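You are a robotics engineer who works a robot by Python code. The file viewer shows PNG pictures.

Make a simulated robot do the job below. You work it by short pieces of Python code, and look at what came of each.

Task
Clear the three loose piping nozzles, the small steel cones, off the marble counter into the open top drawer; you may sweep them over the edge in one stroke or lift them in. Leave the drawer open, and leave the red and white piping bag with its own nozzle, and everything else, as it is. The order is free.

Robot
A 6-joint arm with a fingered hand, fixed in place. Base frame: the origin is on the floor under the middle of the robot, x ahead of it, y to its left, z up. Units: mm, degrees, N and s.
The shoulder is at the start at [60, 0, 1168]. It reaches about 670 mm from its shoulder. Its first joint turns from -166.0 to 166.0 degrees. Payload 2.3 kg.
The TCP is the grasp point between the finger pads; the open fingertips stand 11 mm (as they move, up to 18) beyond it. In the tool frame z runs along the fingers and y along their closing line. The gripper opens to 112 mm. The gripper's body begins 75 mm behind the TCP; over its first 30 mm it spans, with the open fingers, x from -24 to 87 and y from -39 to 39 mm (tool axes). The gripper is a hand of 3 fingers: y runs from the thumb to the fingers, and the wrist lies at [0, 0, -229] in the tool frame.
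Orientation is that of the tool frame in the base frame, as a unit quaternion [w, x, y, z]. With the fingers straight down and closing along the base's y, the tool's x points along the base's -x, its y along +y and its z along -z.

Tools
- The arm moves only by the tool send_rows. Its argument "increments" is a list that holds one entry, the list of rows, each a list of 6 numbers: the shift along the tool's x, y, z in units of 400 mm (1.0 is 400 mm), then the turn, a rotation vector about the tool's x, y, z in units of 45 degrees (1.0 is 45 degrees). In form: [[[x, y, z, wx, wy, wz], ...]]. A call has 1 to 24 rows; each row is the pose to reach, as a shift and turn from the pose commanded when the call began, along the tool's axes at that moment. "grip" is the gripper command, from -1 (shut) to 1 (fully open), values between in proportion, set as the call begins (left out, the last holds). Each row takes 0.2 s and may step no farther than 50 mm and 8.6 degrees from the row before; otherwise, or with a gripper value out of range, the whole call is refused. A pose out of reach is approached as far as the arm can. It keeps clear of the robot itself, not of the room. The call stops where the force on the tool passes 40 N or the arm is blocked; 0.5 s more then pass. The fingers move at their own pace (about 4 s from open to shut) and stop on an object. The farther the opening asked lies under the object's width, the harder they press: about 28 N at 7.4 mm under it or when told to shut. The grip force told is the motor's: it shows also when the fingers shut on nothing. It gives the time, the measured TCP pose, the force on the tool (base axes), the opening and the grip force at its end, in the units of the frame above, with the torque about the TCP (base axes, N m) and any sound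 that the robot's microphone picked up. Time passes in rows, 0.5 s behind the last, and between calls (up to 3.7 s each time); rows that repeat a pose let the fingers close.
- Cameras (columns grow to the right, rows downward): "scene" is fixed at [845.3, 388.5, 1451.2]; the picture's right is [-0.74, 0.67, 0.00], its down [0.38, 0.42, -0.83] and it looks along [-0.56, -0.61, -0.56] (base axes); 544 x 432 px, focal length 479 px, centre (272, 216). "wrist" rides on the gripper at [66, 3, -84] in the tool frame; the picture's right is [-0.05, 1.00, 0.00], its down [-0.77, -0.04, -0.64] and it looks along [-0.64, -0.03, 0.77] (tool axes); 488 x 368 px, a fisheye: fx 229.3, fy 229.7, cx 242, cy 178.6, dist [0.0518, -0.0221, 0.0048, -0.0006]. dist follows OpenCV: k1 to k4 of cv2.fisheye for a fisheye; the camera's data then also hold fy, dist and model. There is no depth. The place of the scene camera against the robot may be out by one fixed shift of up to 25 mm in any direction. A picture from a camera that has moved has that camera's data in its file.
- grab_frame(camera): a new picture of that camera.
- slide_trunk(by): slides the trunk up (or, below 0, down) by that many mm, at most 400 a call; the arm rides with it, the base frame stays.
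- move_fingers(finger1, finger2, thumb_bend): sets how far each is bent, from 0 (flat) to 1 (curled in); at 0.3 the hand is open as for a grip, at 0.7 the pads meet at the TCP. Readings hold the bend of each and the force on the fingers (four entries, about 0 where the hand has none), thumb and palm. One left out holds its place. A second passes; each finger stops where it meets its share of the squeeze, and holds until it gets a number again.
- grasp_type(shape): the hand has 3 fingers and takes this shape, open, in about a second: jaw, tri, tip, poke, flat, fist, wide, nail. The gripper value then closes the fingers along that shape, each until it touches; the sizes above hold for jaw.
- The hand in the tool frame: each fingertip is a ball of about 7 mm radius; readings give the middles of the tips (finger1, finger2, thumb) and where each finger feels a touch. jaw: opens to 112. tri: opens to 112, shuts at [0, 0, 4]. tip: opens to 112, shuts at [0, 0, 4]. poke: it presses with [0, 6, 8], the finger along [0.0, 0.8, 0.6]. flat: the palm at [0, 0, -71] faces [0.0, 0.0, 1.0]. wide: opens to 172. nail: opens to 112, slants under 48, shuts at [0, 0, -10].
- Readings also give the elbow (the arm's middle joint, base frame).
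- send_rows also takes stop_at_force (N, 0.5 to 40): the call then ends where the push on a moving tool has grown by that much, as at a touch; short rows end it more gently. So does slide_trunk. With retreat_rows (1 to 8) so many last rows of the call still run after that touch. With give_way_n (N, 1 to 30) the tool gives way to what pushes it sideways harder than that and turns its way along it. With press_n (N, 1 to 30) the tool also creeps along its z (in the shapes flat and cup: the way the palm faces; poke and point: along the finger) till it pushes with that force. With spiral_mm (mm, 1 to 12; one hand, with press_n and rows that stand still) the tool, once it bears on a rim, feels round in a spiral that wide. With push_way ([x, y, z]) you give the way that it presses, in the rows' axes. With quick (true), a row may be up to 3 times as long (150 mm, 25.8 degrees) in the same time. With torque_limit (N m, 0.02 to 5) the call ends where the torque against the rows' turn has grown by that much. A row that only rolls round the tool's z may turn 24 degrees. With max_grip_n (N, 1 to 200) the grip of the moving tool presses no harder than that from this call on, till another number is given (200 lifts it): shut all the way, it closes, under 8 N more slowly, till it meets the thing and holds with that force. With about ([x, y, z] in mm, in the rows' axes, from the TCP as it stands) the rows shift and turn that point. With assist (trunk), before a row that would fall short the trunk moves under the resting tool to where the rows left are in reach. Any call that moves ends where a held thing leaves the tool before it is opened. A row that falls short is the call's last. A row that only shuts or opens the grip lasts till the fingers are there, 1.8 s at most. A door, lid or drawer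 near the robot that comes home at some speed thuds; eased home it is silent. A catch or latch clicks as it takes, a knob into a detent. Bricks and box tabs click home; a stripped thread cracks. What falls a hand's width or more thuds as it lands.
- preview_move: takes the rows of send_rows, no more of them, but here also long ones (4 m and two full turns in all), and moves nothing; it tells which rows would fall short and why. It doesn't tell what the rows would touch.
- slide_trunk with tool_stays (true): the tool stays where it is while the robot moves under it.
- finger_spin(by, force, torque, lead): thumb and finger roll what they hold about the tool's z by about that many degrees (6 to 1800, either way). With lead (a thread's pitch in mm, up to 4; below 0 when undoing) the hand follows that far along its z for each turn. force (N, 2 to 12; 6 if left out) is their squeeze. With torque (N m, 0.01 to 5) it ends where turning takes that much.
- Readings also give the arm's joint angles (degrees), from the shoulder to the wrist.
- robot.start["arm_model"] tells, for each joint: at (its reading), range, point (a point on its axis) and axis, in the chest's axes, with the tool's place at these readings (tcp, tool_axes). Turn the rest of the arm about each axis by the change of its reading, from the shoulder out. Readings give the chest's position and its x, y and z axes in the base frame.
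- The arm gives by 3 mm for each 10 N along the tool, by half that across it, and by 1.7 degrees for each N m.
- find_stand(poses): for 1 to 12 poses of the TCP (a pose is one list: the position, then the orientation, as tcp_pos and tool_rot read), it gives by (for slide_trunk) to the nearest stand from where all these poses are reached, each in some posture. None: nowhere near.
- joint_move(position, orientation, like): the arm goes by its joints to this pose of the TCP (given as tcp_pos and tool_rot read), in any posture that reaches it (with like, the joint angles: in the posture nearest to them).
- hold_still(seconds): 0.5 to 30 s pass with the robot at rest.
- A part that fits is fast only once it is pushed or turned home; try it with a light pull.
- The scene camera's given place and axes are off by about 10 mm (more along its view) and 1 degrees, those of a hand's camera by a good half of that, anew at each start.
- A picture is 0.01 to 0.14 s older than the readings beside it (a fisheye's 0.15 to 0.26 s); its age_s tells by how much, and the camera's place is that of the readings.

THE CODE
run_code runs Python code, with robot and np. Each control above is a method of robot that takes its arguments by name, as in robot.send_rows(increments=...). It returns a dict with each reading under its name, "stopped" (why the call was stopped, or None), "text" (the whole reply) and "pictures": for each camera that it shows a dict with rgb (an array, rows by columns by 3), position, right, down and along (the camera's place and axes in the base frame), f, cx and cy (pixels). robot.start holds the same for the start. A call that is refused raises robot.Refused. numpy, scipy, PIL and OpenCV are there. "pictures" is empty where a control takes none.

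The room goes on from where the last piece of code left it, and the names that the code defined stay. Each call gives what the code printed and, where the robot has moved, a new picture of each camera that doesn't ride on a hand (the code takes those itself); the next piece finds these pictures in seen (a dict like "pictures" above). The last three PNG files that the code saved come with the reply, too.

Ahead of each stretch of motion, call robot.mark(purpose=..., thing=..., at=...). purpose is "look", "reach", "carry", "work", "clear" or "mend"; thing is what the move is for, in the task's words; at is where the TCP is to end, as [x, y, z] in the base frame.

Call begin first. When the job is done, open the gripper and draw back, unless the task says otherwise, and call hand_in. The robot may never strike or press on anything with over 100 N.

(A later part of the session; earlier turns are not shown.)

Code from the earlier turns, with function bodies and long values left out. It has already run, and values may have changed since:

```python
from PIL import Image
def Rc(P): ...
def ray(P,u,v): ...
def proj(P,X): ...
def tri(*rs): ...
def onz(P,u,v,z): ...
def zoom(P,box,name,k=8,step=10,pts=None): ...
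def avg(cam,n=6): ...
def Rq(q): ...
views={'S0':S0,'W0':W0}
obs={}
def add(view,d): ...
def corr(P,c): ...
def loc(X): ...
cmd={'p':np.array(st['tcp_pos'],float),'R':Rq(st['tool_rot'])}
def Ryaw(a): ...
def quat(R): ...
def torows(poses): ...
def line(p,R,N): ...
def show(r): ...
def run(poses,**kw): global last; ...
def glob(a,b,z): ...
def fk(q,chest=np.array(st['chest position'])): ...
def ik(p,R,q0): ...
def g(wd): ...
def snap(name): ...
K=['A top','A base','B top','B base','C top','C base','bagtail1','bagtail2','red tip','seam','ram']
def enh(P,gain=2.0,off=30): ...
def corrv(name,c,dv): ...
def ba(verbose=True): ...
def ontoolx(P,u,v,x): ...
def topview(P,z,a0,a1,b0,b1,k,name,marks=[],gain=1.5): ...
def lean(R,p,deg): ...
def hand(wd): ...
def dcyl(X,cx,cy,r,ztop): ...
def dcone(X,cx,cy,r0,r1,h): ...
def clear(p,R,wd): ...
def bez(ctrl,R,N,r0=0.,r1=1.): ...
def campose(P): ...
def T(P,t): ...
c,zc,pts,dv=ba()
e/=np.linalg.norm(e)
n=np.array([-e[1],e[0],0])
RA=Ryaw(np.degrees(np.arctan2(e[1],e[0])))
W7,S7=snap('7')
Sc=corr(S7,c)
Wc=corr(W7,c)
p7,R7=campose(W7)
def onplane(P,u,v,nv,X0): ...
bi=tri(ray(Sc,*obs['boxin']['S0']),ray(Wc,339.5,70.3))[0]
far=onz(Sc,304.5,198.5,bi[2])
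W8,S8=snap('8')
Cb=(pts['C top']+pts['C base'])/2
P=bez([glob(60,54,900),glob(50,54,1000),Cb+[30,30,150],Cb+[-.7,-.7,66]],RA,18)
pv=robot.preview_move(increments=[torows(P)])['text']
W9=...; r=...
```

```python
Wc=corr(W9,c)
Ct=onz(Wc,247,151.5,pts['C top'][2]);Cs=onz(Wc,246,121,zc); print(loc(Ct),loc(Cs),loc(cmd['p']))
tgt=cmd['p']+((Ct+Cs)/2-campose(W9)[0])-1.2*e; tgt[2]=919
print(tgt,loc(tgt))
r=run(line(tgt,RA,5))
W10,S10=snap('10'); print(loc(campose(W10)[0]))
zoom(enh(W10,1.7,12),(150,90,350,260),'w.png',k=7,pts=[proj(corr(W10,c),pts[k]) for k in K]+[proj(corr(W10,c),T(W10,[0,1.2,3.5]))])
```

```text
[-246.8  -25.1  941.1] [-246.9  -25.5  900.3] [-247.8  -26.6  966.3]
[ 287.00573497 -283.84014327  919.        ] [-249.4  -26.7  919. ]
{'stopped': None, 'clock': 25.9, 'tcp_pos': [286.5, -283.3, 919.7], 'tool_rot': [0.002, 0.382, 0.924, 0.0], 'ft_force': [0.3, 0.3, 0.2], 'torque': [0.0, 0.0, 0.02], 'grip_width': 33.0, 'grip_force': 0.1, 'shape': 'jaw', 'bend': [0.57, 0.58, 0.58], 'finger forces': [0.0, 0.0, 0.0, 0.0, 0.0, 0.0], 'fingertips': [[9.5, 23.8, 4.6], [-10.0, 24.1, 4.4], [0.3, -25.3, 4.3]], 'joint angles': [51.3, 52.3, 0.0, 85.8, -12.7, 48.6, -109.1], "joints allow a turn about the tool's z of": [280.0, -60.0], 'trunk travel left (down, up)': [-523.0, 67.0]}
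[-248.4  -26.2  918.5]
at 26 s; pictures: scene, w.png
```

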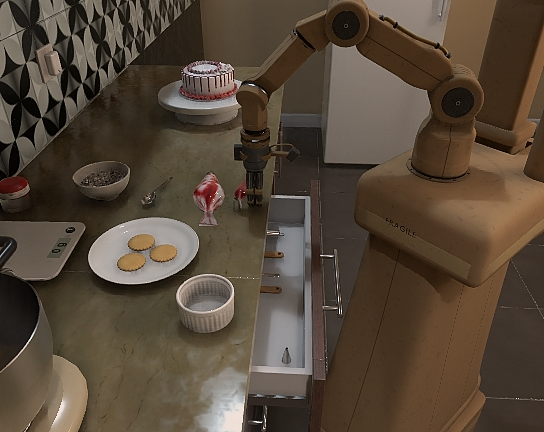

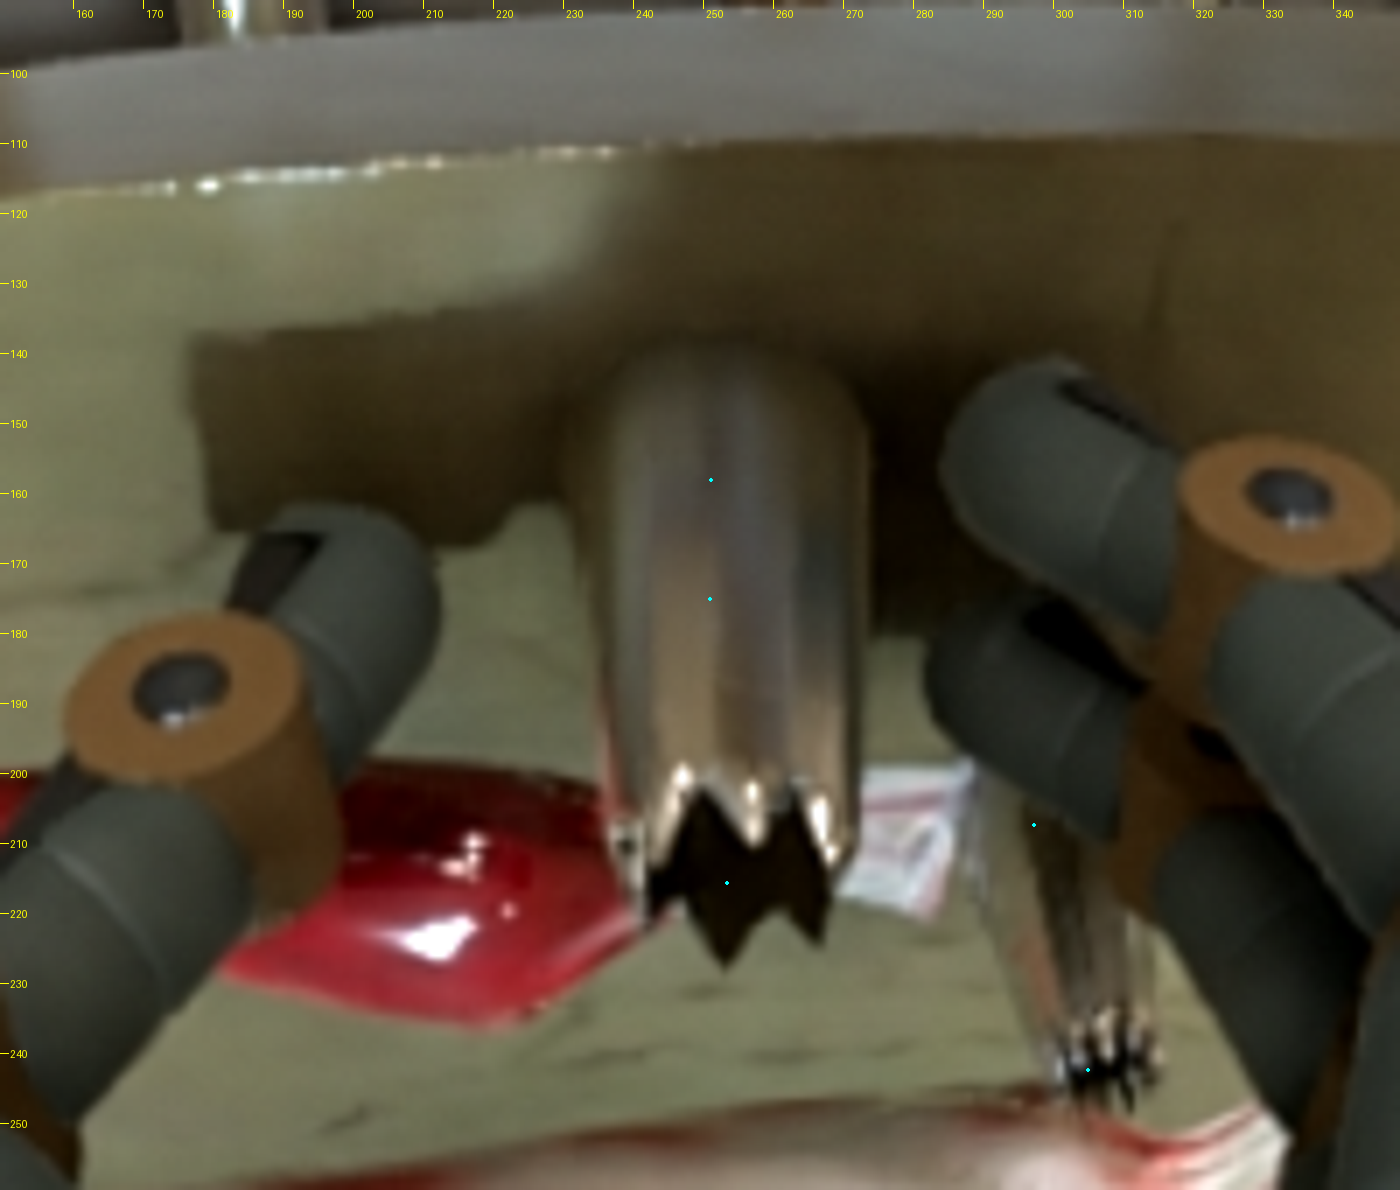

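```python
r=run([(cmd['p'].copy(),cmd['R'])],grip=-1,max_grip_n=5)
W11,S11=snap('11'); print(loc(campose(W11)[0]))
zoom(enh(W11,1.7,12),(150,90,350,290),'w.png',k=6)
```

```text
{'stopped': None, 'clock': 27.4, 'tcp_pos': [286.5, -283.3, 919.7], 'tool_rot': [0.002, 0.382, 0.924, 0.0], 'ft_force': [0.2, -0.2, -0.3], 'mean force': [-0.01, 0.2, 0.35], 'torque': [0.01, 0.0, -0.04], 'grip_width': 12.8, 'grip_force': 3.8, 'shape': 'jaw', 'bend': [0.65, 0.66, 0.65], 'finger forces': [2.0, 2.2, 0.0, 0.0, 3.8, 0.0], 'fingertips': [[9.5, 12.6, 5.7], [-9.4, 13.4, 4.3], [-0.3, -14.6, 3.1]], 'touch': [[7.7, 8.7, 5.0], [-7.0, 8.1, 5.0], [1.4, -7.3, 3.3]], 'joint angles': [51.3, 52.3, 0.0, 85.8, -12.7, 48.7, -109.1], "joints allow a turn about the tool's z of": [280.0, -60.0], 'trunk travel left (down, up)': [-523.0, 67.0]}
[-248.4  -26.2  918.6]
at 27 s; pictures: scene, w.png
```

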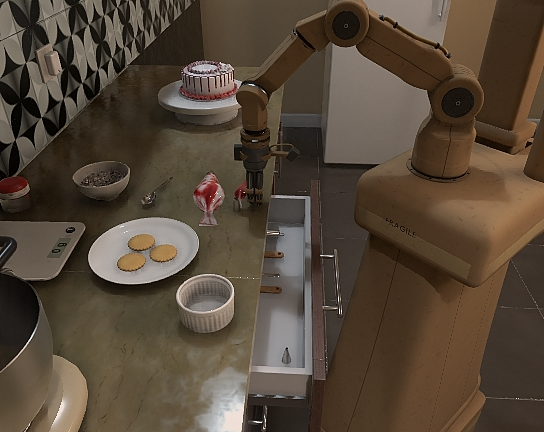

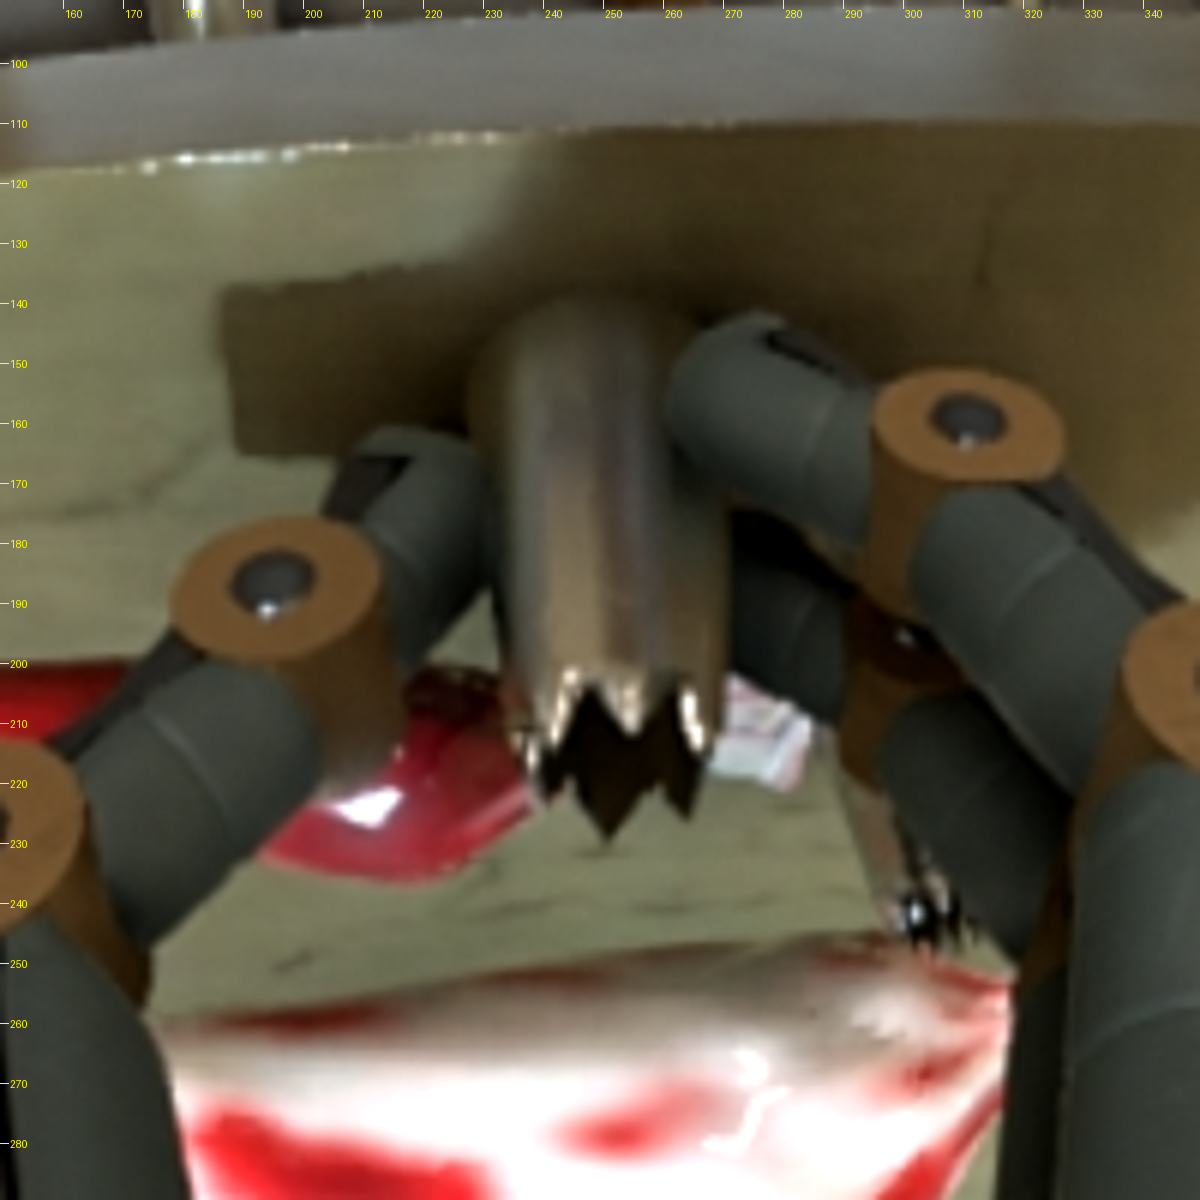

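```python
robot.mark(purpose='carry',thing='tall piping nozzle into the open top drawer',at=[*map(float,glob(0,55,779).round())])
P=bez([cmd['p']+[0,0,55],glob(-235,60,975),glob(0,55,975),glob(0,55,900),glob(0,55,792)],RA,20)
print([loc(p).round().tolist() for p,R in P])
pv=robot.preview_move(increments=[torows(P+[(glob(0,55,775),RA)])])['text']; print(pv)
if 'every row is in reach' in pv:
    r=run(P)
    if not r['stopped'] and np.linalg.norm(r['ft_force'])<2.5 and r['finger forces'][4]>1:
        r=run([(glob(0,55,z),RA) for z in (787,783,780,777.5)],stop_at_force=2)
    S12=avg('scene',3); zoom(S12,(180,160,380,410),'s.png',k=5)
```

```text
[[-249.0, -27.0, 922.0], [-249.0, -26.0, 929.0], [-247.0, -21.0, 940.0], [-240.0, -11.0, 951.0], [-226.0, 1.0, 958.0], [-205.0, 13.0, 962.0], [-181.0, 24.0, 964.0], [-153.0, 33.0, 962.0], [-124.0, 40.0, 957.0], [-94.0, 46.0, 948.0], [-66.0, 50.0, 936.0], [-41.0, 53.0, 919.0], [-21.0, 54.0, 898.0], [-9.0, 55.0, 874.0], [-3.0, 55.0, 850.0], [-1.0, 55.0, 830.0], [-0.0, 55.0, 814.0], [-0.0, 55.0, 802.0], [-0.0, 55.0, 794.0], [0.0, 55.0, 792.0]]
every row is in reach
fingertips at the last pose, as now bent (base frame): [[408.0, -33.0, 771.0], [422.0, -47.0, 772.0], [396.0, -59.0, 773.0]]
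{'stopped': None, 'clock': 31.9, 'tcp_pos': [406.6, -48.0, 792.9], 'tool_rot': [0.002, 0.382, 0.924, 0.0], 'ft_force': [1.0, -0.1, -1.0], 'torque': [-0.01, 0.01, -0.02], 'grip_width': 11.9, 'grip_force': 5.5, 'shape': 'jaw', 'bend': [0.65, 0.66, 0.65], 'finger forces': [2.1, 2.6, 0.0, 0.0, 4.6, 0.0], 'fingertips': [[9.5, 12.6, 5.7], [-9.5, 12.3, 5.0], [-0.3, -14.6, 3.1]], 'touch': [[7.0, 9.3, 5.2], [-6.0, 9.0, 5.3], [1.5, -8.0, 4.3]], 'joint angles': [7.9, 75.2, 0.0, 78.3, -7.9, 30.6, -60.6], "joints allow a turn about the tool's z of": [230.0, -110.0], 'trunk travel left (down, up)': [-523.0, 67.0]}
{'stopped': None, 'clock': 33.0, 'tcp_pos': [407.3, -48.4, 779.6], 'tool_rot': [0.002, 0.382, 0.924, 0.0], 'ft_force': [-0.3, 0.1, 0.6], 'torque': [0.0, 0.04, 0.02], 'grip_width': 11.9, 'grip_force': 5.2, 'shape': 'jaw', 'bend': [0.65, 0.66, 0.65], 'finger forces': [2.3, 2.9, 0.0, 0.0, 4.7, 0.1], 'fingertips': [[9.5, 12.6, 5.7], [-9.5, 12.3, 5.0], [-0.3, -14.6, 3.1]], 'touch': [[8.1, 8.7, 5.2], [-5.5, 9.0, 4.4], [0.8, -8.3, 3.9]], 'joint angles': [8.0, 78.7, 0.0, 75.2, -7.8, 30.2, -60.5], "joints allow a turn about the tool's z of": [230.0, -110.0], 'trunk travel left (down, up)': [-523.0, 67.0]}
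at 33 s; pictures: scene, s.png
```

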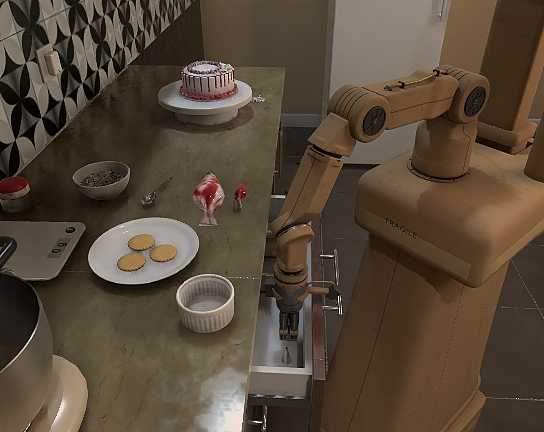

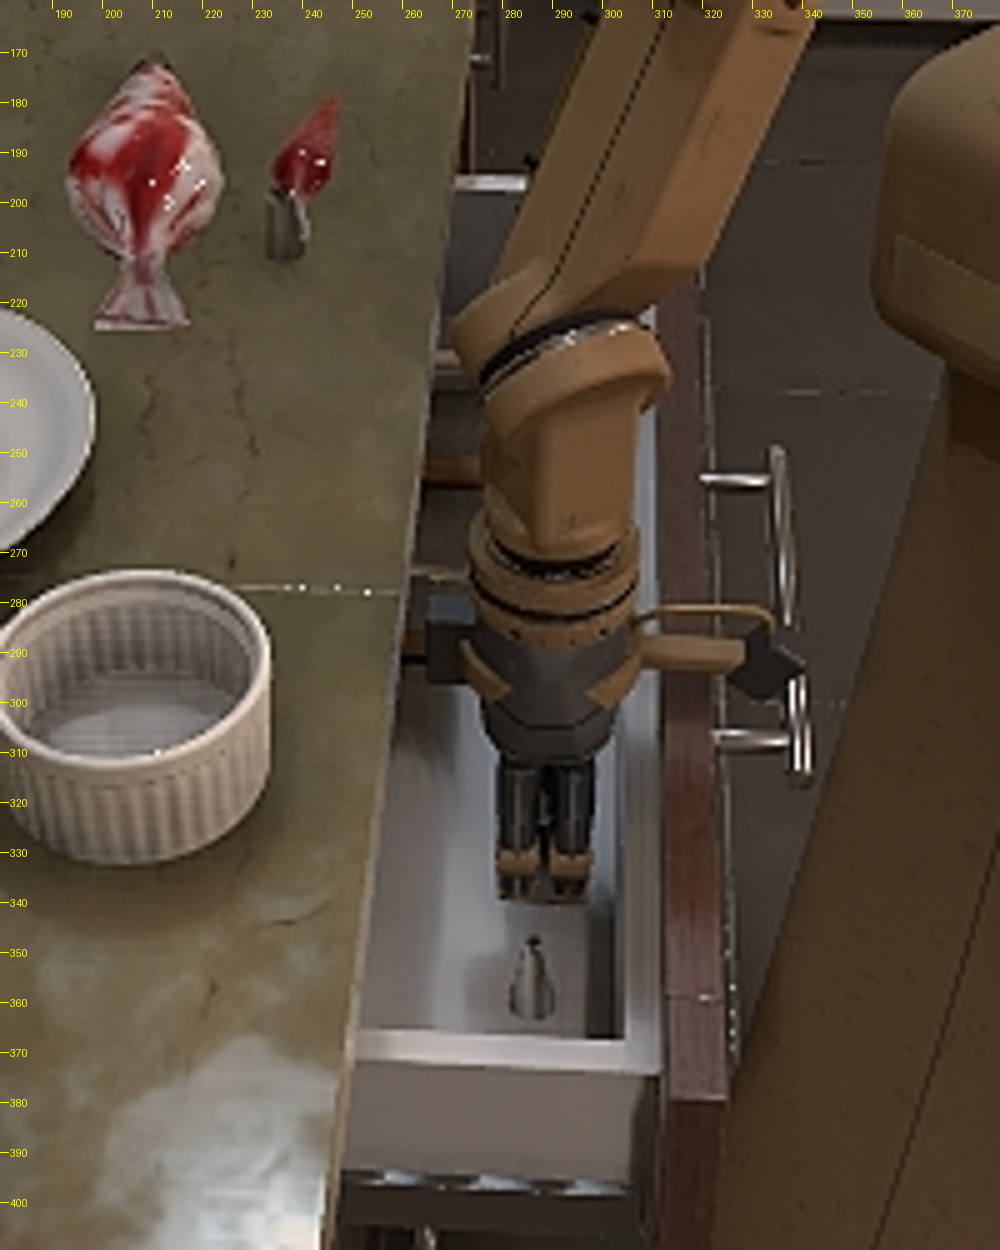

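```python
add('W9',{'C top':(247,151.5),'C base':(246,121),'red tip':(127.5,164.5),'hole':(254.3,32.7),'hole2':(349,36),'tail lo':(276.3,157.3),'tail hi':(271.5,177),'neck':(246,167.5)})
add('W10',{'C top':(254,213),'B top':(307.3,241),'tail lo':(288.5,198.7),'tail hi':(282,221)})
add('W1',{'tail lo':(89.5,99.3),'neck':(70.5,112.5)})
add('S0',{'tail lo':(240.8,207)})
add('W0',{'neck':(89,72.2)})
c,zc,pts,dv=ba(False); print(c.round(2),zc,{k:v.round(1).tolist() for k,v in dv.items()})
for k in ['B top','B base','tail lo','tail hi','neck','red tip','bagtail1','bagtail2']: print(k,pts[k].round(1),loc(pts[k]),{v:(proj(corrv(v,c,dv),pts[k])-p).round(1).tolist() for v,p in obs[k].items()})
ims=[]
for v,box in [('W0',(75,60,115,95)),('W1',(60,90,115,130)),('W3',(20,112,85,168)),('W7',(5,228,50,270)),('W4',(85,262,125,310)),('S0',(225,185,255,217))]:
    P=corrv(v,c,dv); k=int(460/max(box[2]-box[0],box[3]-box[1]))
    zoom(enh(views[v],1.6,15),box,'tmp.png',k=k,pts=[proj(P,pts[q]) for q in ['tail lo','tail hi','neck','B top','B base']]); ims.append(Image.open('tmp.png').copy())
M=Image.new('RGB',(1410,940))
for i,im in enumerate(ims): M.paste(im,(i%3*470,i//3*470))
import os; os.remove('tmp.png'); M.save('m.png')
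topview(corrv('W9',c,dv),915,-380,-120,-170,10,5,'t.png',marks=[(*loc(pts['B base'])[:2],9)],gain=1.3)
```

```text
[ 5.47e+00 -4.89e+00 -2.11e+01  6.00e-02 -6.30e-01 -4.60e-01 -3.21e+00
 -3.35e+00 -3.20e+00 -1.60e-01 -1.00e-01  1.00e-02] 900.2611810583786 {'W0': [0.0, 0.2, 0.1, 0.2, -0.0, -0.1], 'W1': [0.1, 0.4, 0.1, -0.0, 0.0, 0.2], 'W10': [-0.1, -0.3, 0.2, -0.0, 0.0, -0.0], 'W3': [-0.0, 0.1, -1.1, 0.1, 0.0, -0.2], 'W4': [-0.2, -0.4, 1.3, -0.2, 0.3, 0.2], 'W9': [0.1, -0.2, -0.0, -0.0, -0.1, -0.0]}
B top [ 338.  -287.8  928.9] [-216.1  -65.6  928.9] {'S0': [0.4, 0.1], 'W0': [0.4, -0.1], 'W1': [-0.1, 0.1], 'W3': [0.1, -0.1], 'W10': [-0.1, 0.2]}
B base [ 337.9 -287.9  901. ] [-216.3  -65.5  901. ] {'S0': [0.0, 0.1], 'W0': [-1.0, -0.1], 'W1': [0.8, -0.2]}
tail lo [ 327.  -287.8  901.1] [-224.   -57.8  901.1] {'W9': [0.1, -0.1], 'W10': [0.1, -0.2], 'W1': [-0.4, 0.5], 'S0': [-0.2, 0.2]}
tail hi [ 335.5 -301.7  906.2] [-227.8  -73.7  906.2] {'W9': [0.2, -0.0], 'W10': [-0.1, 0.0]}
neck [ 314.5 -310.   904.5] [-248.5  -64.6  904.5] {'W9': [-0.1, 0.3], 'W1': [0.1, -0.2], 'W0': [0.3, -0.1]}
red tip [ 237.3 -376.3  901.7] [-350.   -57.   901.7] {'S0': [0.1, -0.1], 'W0': [-0.1, 0.2], 'W1': [-0.1, 0.3], 'W9': [0.0, -0.3]}
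bagtail1 [ 432.9 -292.7  902.3] [-152.5 -136.1  902.3] {'S0': [-0.0, -0.2], 'W0': [0.2, -0.1], 'W1': [-0.1, 0.0], 'W4': [0.1, -0.0]}
bagtail2 [ 402.9 -268.   901.7] [-156.3  -97.5  901.7] {'S0': [0.1, 0.1], 'W0': [-0.0, 0.1], 'W1': [-0.1, -0.1], 'W3': [0.1, 0.1]}
at 33 s; pictures: m.png, t.png
```

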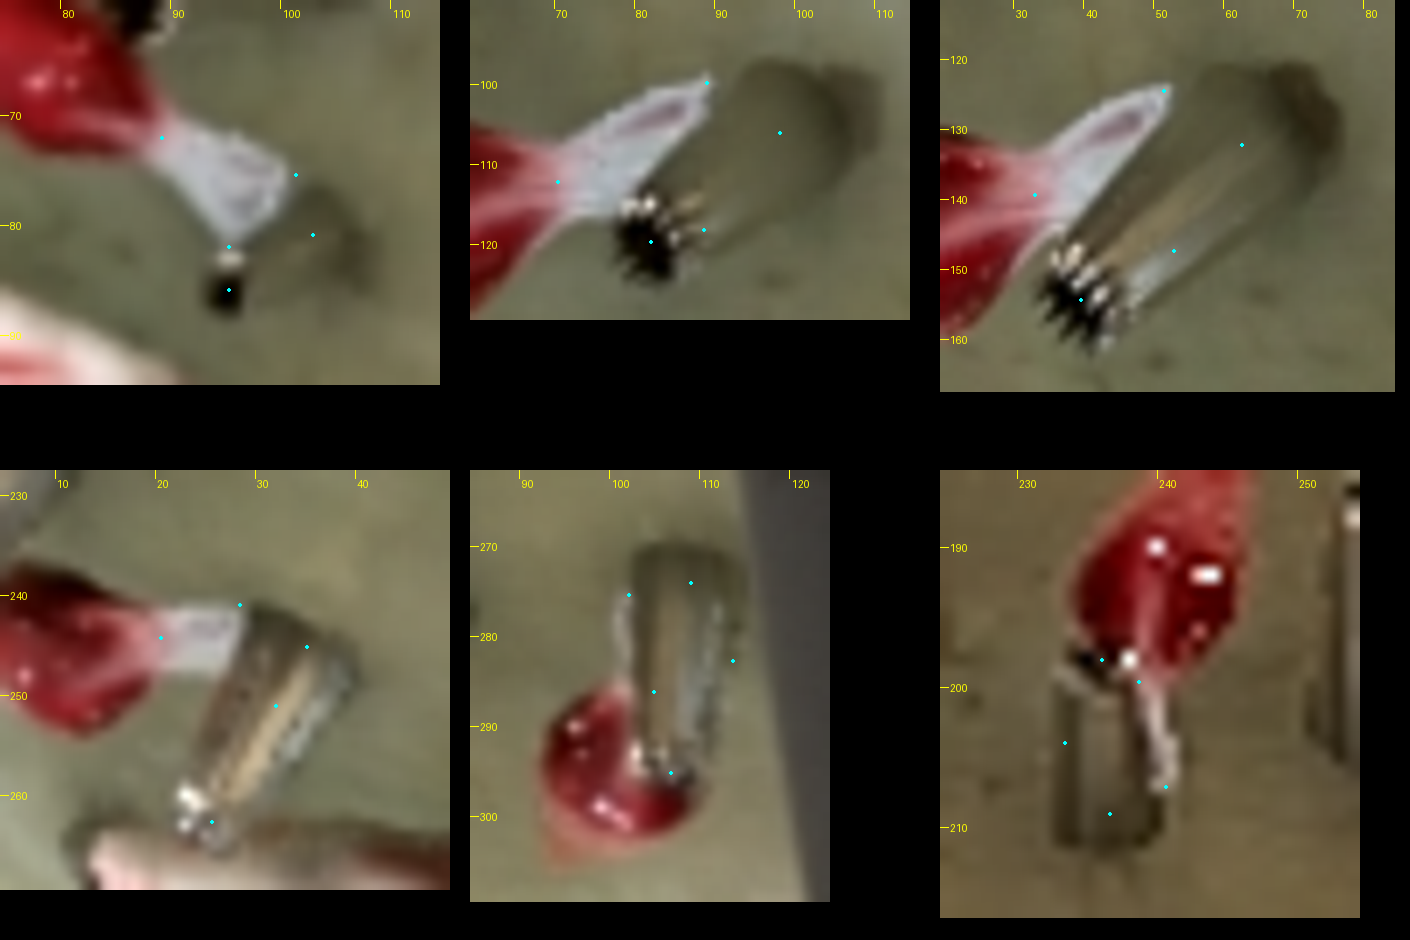

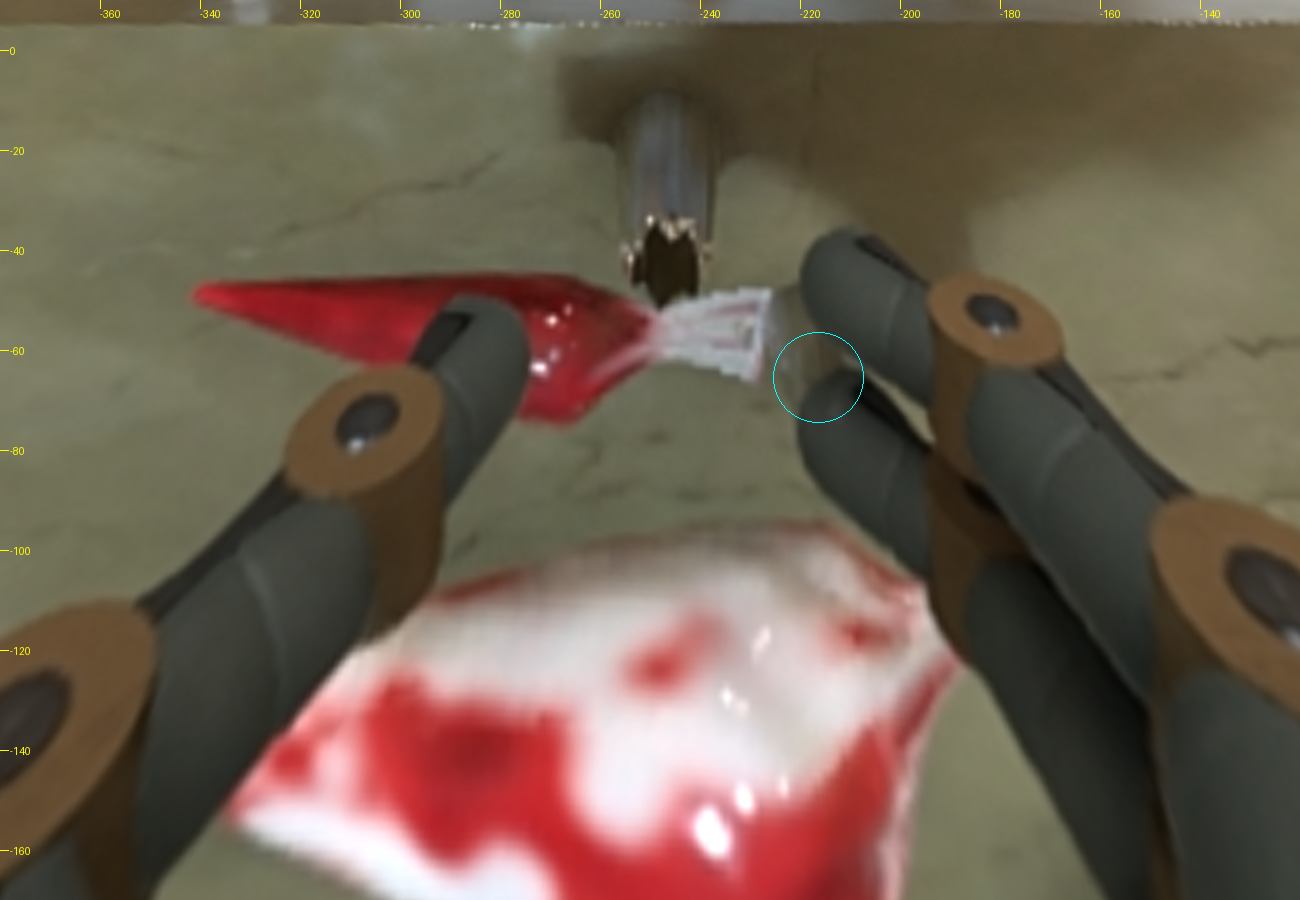

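```python
for z in (902,906,910,914):
    X=onz(corrv('W9',c,dv),271.5,177,z); print(z,loc(X),{v:proj(corrv(v,c,dv),X).round(1).tolist() for v in ('W0','W7','W10','W4','S0')})
robot.mark(purpose='clear',thing='tall piping nozzle in the drawer',at=[*map(float,cmd['p'].round())])
r=run([(cmd['p'].copy(),cmd['R'])],grip=g(29))
Bb=(pts['B top']+pts['B base'])/2; Bb[2]=zc
P=bez([glob(0,55,900),glob(-5,55,995),Bb+[10,45,135],Bb-2*e+[0,0,58]],RA,18)
print([loc(p).round().tolist() for p,R in P])
pv=robot.preview_move(increments=[torows(P)])['text']; print(pv)
if 'every row is in reach' in pv and r['grip_width']>24:
    robot.mark(purpose='reach',thing='last loose piping nozzle, by the small red bag',at=[336,-289,919])
    r=run(P)
    W13,S13=snap('13'); print(campose(W13)[0],loc(campose(W13)[0]))
    zoom(W13,(0,0,488,368),'w2.png',k=3,step=20,pts=[proj(corr(W13,c),pts[k]) for k in pts])
    zoom(enh(W13,1.6,15),(150,80,350,230),'w.png',k=7,pts=[proj(corr(W13,c),pts[k]) for k in pts])
```

```text
902 [-227.3  -77.2  902. ] {'W0': [96.0, 82.9], 'W7': [35.2, 250.2], 'W10': [281.3, 219.6], 'W4': [116.8, 280.1], 'S0': [231.9, 205.7]}
906 [-227.8  -73.9  906. ] {'W0': [95.3, 82.0], 'W7': [32.2, 251.1], 'W10': [281.7, 221.0], 'W4': [113.9, 282.7], 'S0': [233.3, 204.1]}
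910 [-228.4  -70.6  910. ] {'W0': [94.6, 81.1], 'W7': [29.3, 251.9], 'W10': [282.0, 222.5], 'W4': [111.0, 285.2], 'S0': [234.8, 202.4]}
914 [-228.9  -67.3  914. ] {'W0': [94.0, 80.2], 'W7': [26.3, 252.8], 'W10': [282.3, 224.2], 'W4': [108.0, 287.8], 'S0': [236.3, 200.8]}
{'stopped': None, 'clock': 34.4, 'tcp_pos': [407.4, -48.5, 779.5], 'tool_rot': [0.002, 0.382, 0.924, 0.0], 'ft_force': [0.5, 0.3, 0.0], 'mean force': [0.01, -0.03, 0.49], 'torque': [-0.02, 0.0, -0.02], 'grip_width': 27.0, 'grip_force': 0.0, 'shape': 'jaw', 'bend': [0.6, 0.59, 0.6], 'finger forces': [0.0, 0.0, 0.0, 0.0, 0.0, 0.0], 'fingertips': [[9.7, 21.0, 4.8], [-10.1, 21.1, 4.4], [-0.7, -22.1, 4.4]], 'joint angles': [8.0, 78.7, 0.0, 75.2, -7.8, 30.1, -60.5], "joints allow a turn about the tool's z of": [230.0, -110.0], 'trunk travel left (down, up)': [-523.0, 67.0]}
[[-0.0, 55.0, 781.0], [-0.0, 55.0, 790.0], [-0.0, 55.0, 805.0], [-1.0, 55.0, 825.0], [-3.0, 54.0, 850.0], [-8.0, 51.0, 879.0], [-18.0, 46.0, 909.0], [-34.0, 38.0, 938.0], [-56.0, 25.0, 963.0], [-83.0, 11.0, 980.0], [-112.0, -5.0, 991.0], [-140.0, -21.0, 995.0], [-165.0, -35.0, 993.0], [-186.0, -47.0, 987.0], [-202.0, -56.0, 978.0], [-212.0, -62.0, 968.0], [-217.0, -65.0, 961.0], [-218.0, -66.0, 958.0]]
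every row is in reach
fingertips at the last pose, as now bent (base frame): [[344.0, -266.0, 954.0], [358.0, -280.0, 954.0], [320.0, -304.0, 955.0]]
{'stopped': None, 'clock': 38.5, 'tcp_pos': [335.6, -289.1, 958.2], 'tool_rot': [0.001, 0.382, 0.924, 0.0], 'ft_force': [0.3, -0.8, -0.1], 'torque': [0.01, -0.04, -0.01], 'grip_width': 27.2, 'grip_force': 0.1, 'shape': 'jaw', 'bend': [0.6, 0.59, 0.6], 'finger forces': [0.0, 0.0, 0.0, 0.0, 0.0, 0.1], 'fingertips': [[9.7, 21.0, 4.8], [-10.1, 21.1, 4.4], [-0.7, -22.1, 4.4]], 'joint angles': [46.3, 55.1, 0.0, 67.3, -18.4, 67.5, -109.8], "joints allow a turn about the tool's z of": [280.0, -60.0], 'trunk travel left (down, up)': [-523.0, 67.0]}
[ 336.52264924 -288.22199757  957.54545483] [-217.5  -64.8  957.5]
at 38 s; pictures: scene, w2.png, w.png
```

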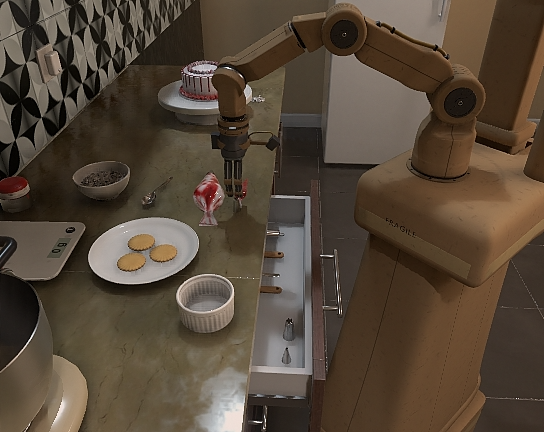

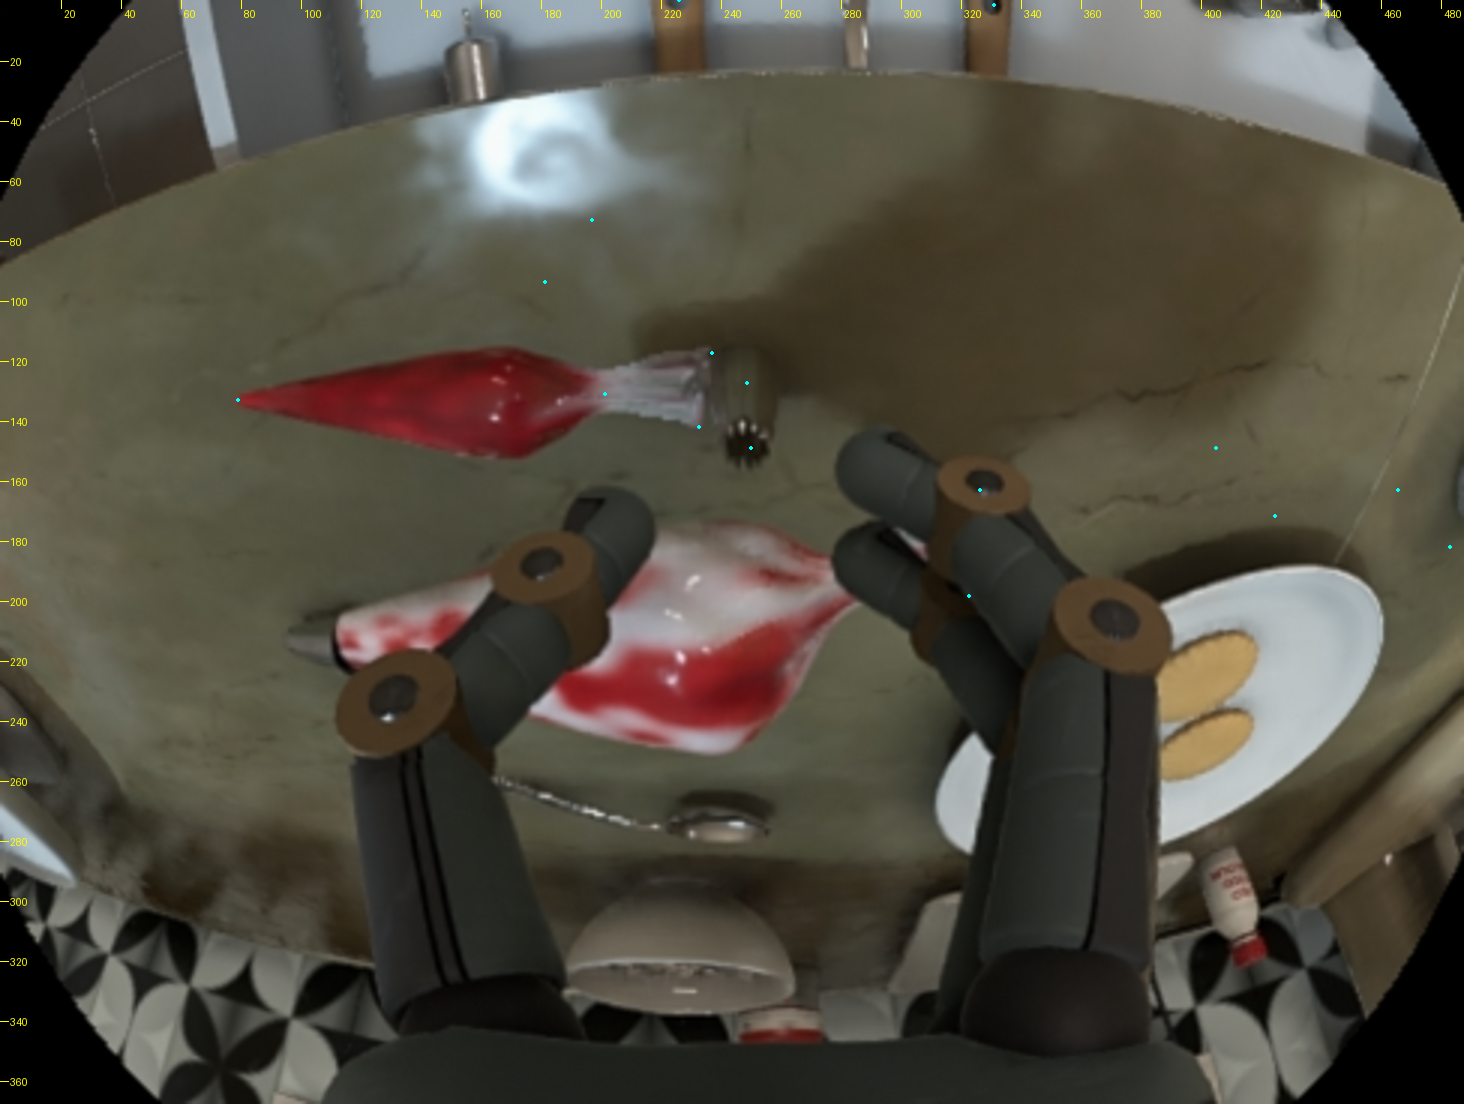

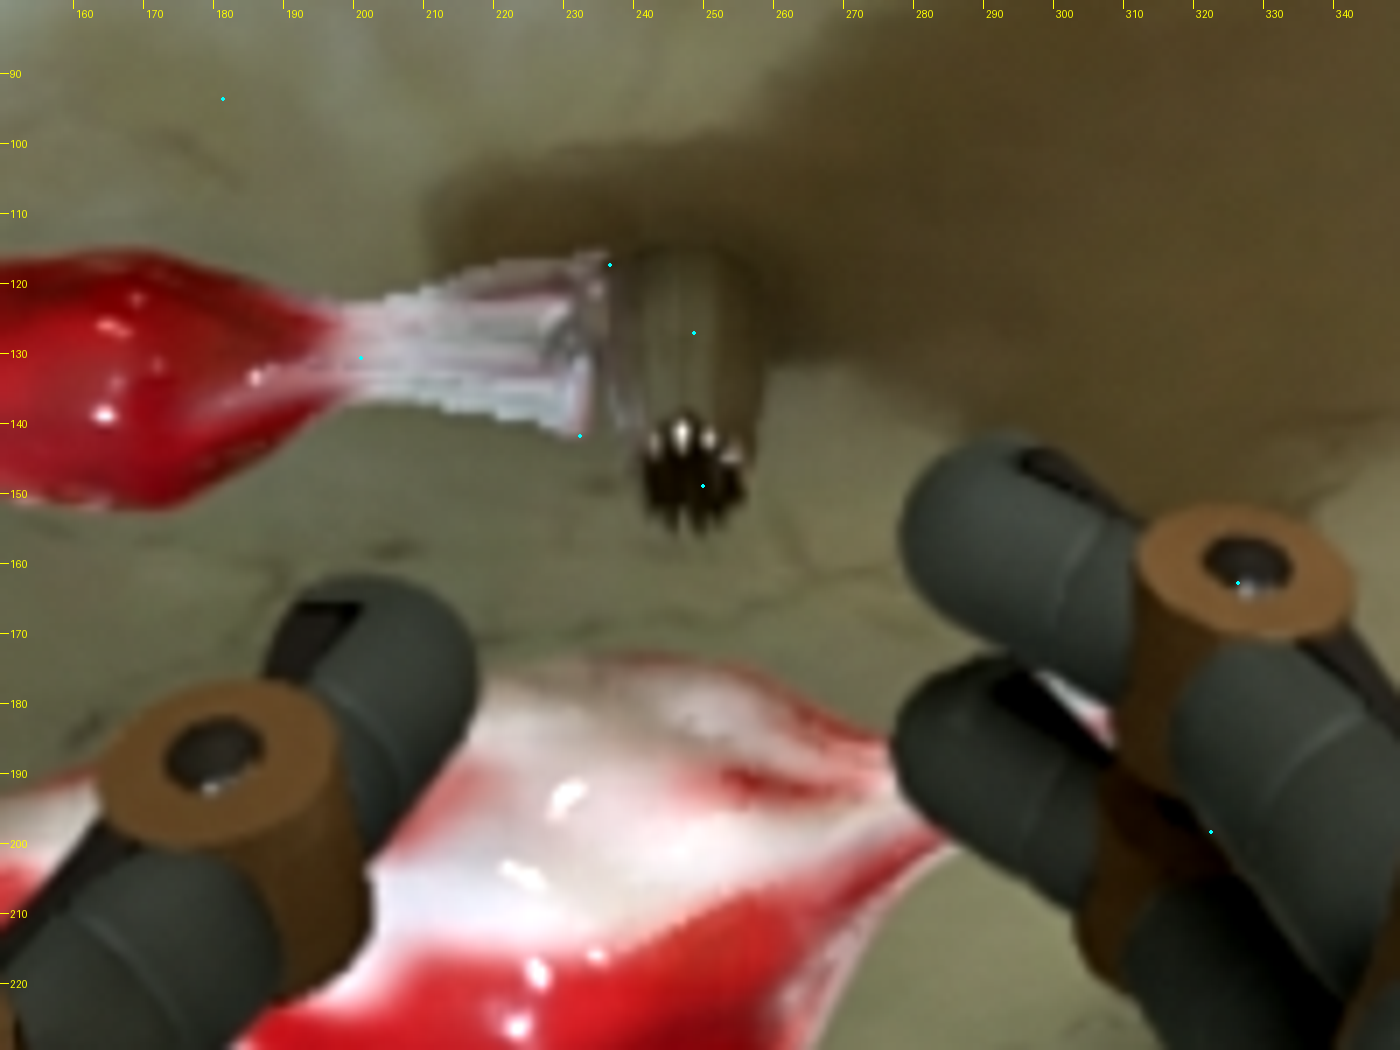

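```python
Wc=corr(W13,c)
Bt=onz(Wc,248.3,147.3,pts['B top'][2]);Bs=onz(Wc,247.7,125.7,zc); print(loc(Bt),loc(Bs),loc(cmd['p']))
tgt=cmd['p']+((Bt+Bs)/2-campose(W13)[0])-0.8*e-0.3*n; tgt[2]=920
print(tgt,loc(tgt))
r=run(line(tgt,RA,5))
W14,S14=snap('14'); print(loc(campose(W14)[0]))
zoom(enh(W14,1.7,12),(130,90,350,260),'w.png',k=6,pts=[proj(corr(W14,c),pts[k]) for k in K+['tail lo','tail hi','neck']]+[proj(corr(W14,c),T(W14,[0,1.2,3.5]))])
```

```text
[-217.1  -64.4  928.9] [-216.9  -64.9  900.3] [-218.2  -65.6  958.3]
[ 336.44404878 -289.50299731  920.        ] [-218.5  -65.7  920. ]
{'stopped': None, 'clock': 39.8, 'tcp_pos': [335.6, -289.9, 919.9], 'tool_rot': [0.001, 0.382, 0.924, 0.0], 'ft_force': [-0.2, 0.2, 0.2], 'torque': [0.0, -0.01, -0.01], 'grip_width': 27.2, 'grip_force': 0.0, 'shape': 'jaw', 'bend': [0.6, 0.59, 0.6], 'finger forces': [0.0, 0.0, 0.0, 0.0, 0.0, 0.1], 'fingertips': [[9.7, 21.0, 4.8], [-10.1, 21.1, 4.4], [-0.7, -22.1, 4.4]], 'joint angles': [46.2, 60.8, 0.0, 66.8, -16.4, 61.2, -107.6], "joints allow a turn about the tool's z of": [280.0, -60.0], 'trunk travel left (down, up)': [-523.0, 67.0]}
[-215.8  -66.5  919.2]
at 40 s; pictures: scene, w.png
```

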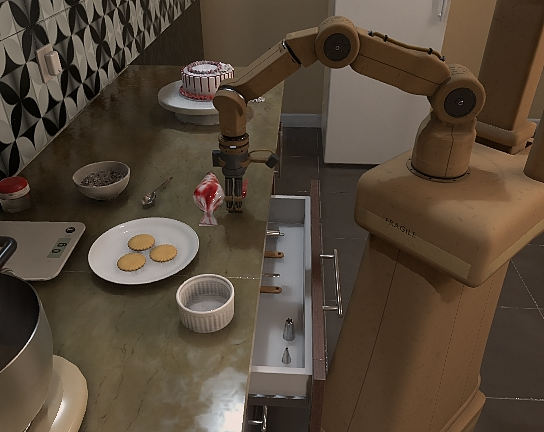

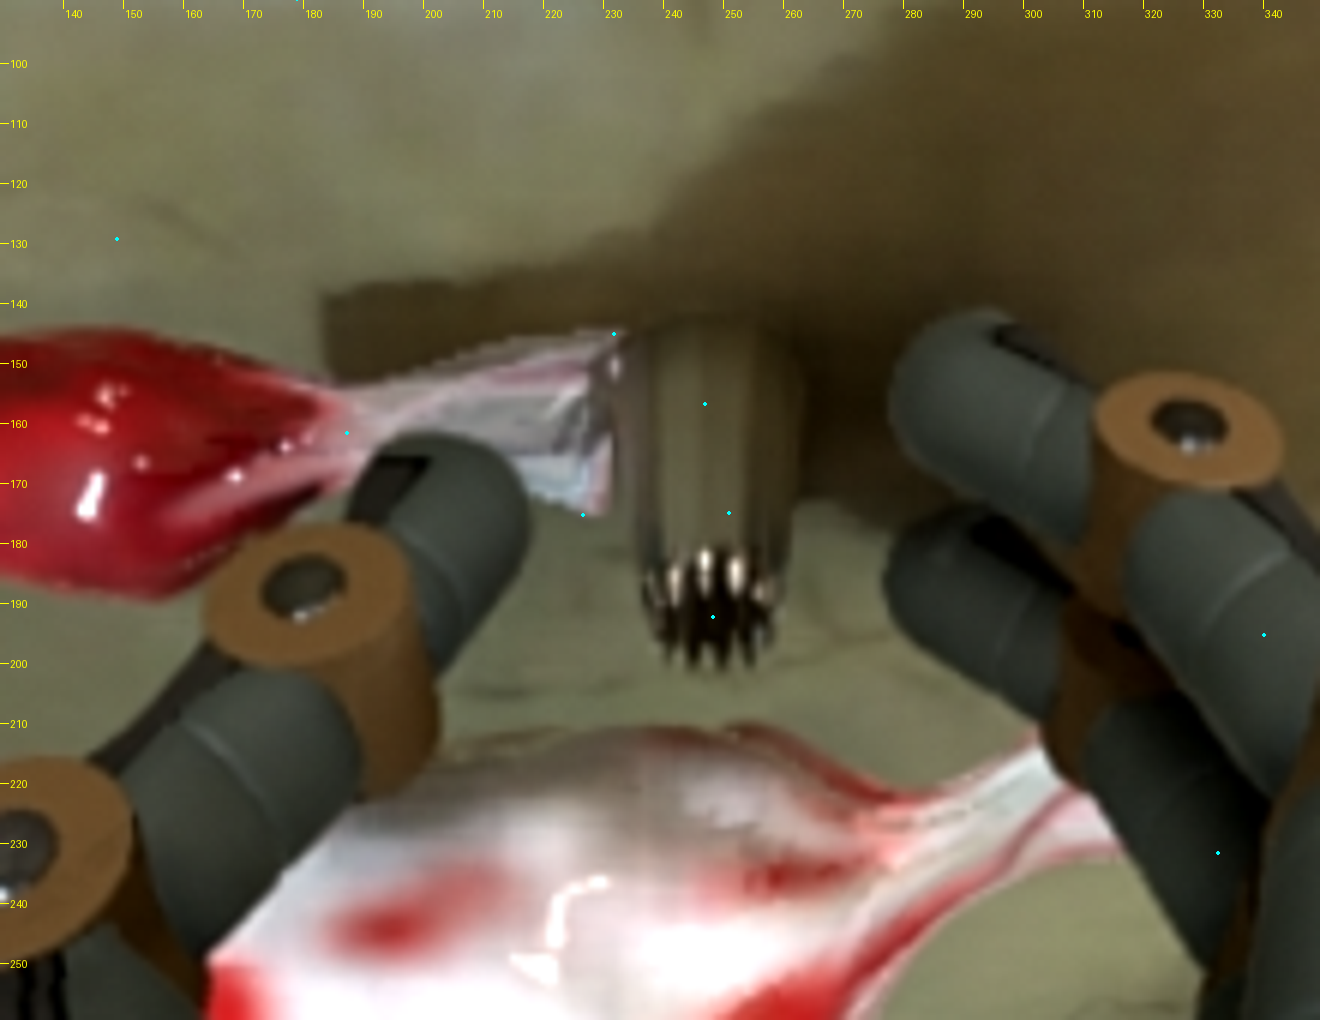

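```python
r=run([(cmd['p'].copy(),cmd['R'])],grip=-1,max_grip_n=5)
W15,S15=snap('15'); print(loc(campose(W15)[0]))
zoom(enh(W15,1.7,12),(130,90,350,260),'w.png',k=6,pts=[proj(corr(W15,c),pts[k]) for k in ['tail lo','tail hi','neck']])
Sc=corr(S15,c); zoom(S15,(250,270,330,380),'s.png',k=9)
print(loc(onz(Sc,288.7,337,760.5)),loc(onz(Sc,286,360,760.5)))
```

```text
{'stopped': None, 'clock': 41.4, 'tcp_pos': [335.6, -289.8, 920.2], 'tool_rot': [0.002, 0.382, 0.924, 0.0], 'ft_force': [0.6, 0.3, -0.3], 'mean force': [-0.02, 0.01, 0.19], 'torque': [0.02, 0.03, 0.0], 'grip_width': 3.4, 'grip_force': 5.1, 'shape': 'jaw', 'bend': [0.69, 0.68, 0.68], 'finger forces': [2.9, 3.4, 0.0, 0.0, 5.2, 0.0], 'fingertips': [[9.9, 8.2, 4.9], [-10.0, 8.9, 4.2], [-0.3, -9.7, 3.2]], 'touch': [[5.9, 6.1, 5.2], [-5.6, 5.9, 5.0], [-0.5, -3.5, 4.1]], 'joint angles': [46.2, 60.8, 0.0, 66.8, -16.4, 61.2, -107.6], "joints allow a turn about the tool's z of": [280.0, -60.0], 'trunk travel left (down, up)': [-523.0, 67.0]}
[-215.6  -66.3  919.4]
[  7.8  55.6 760.5] [ 62.3  52.4 760.5]
at 41 s; pictures: scene, w.png, s.png
```

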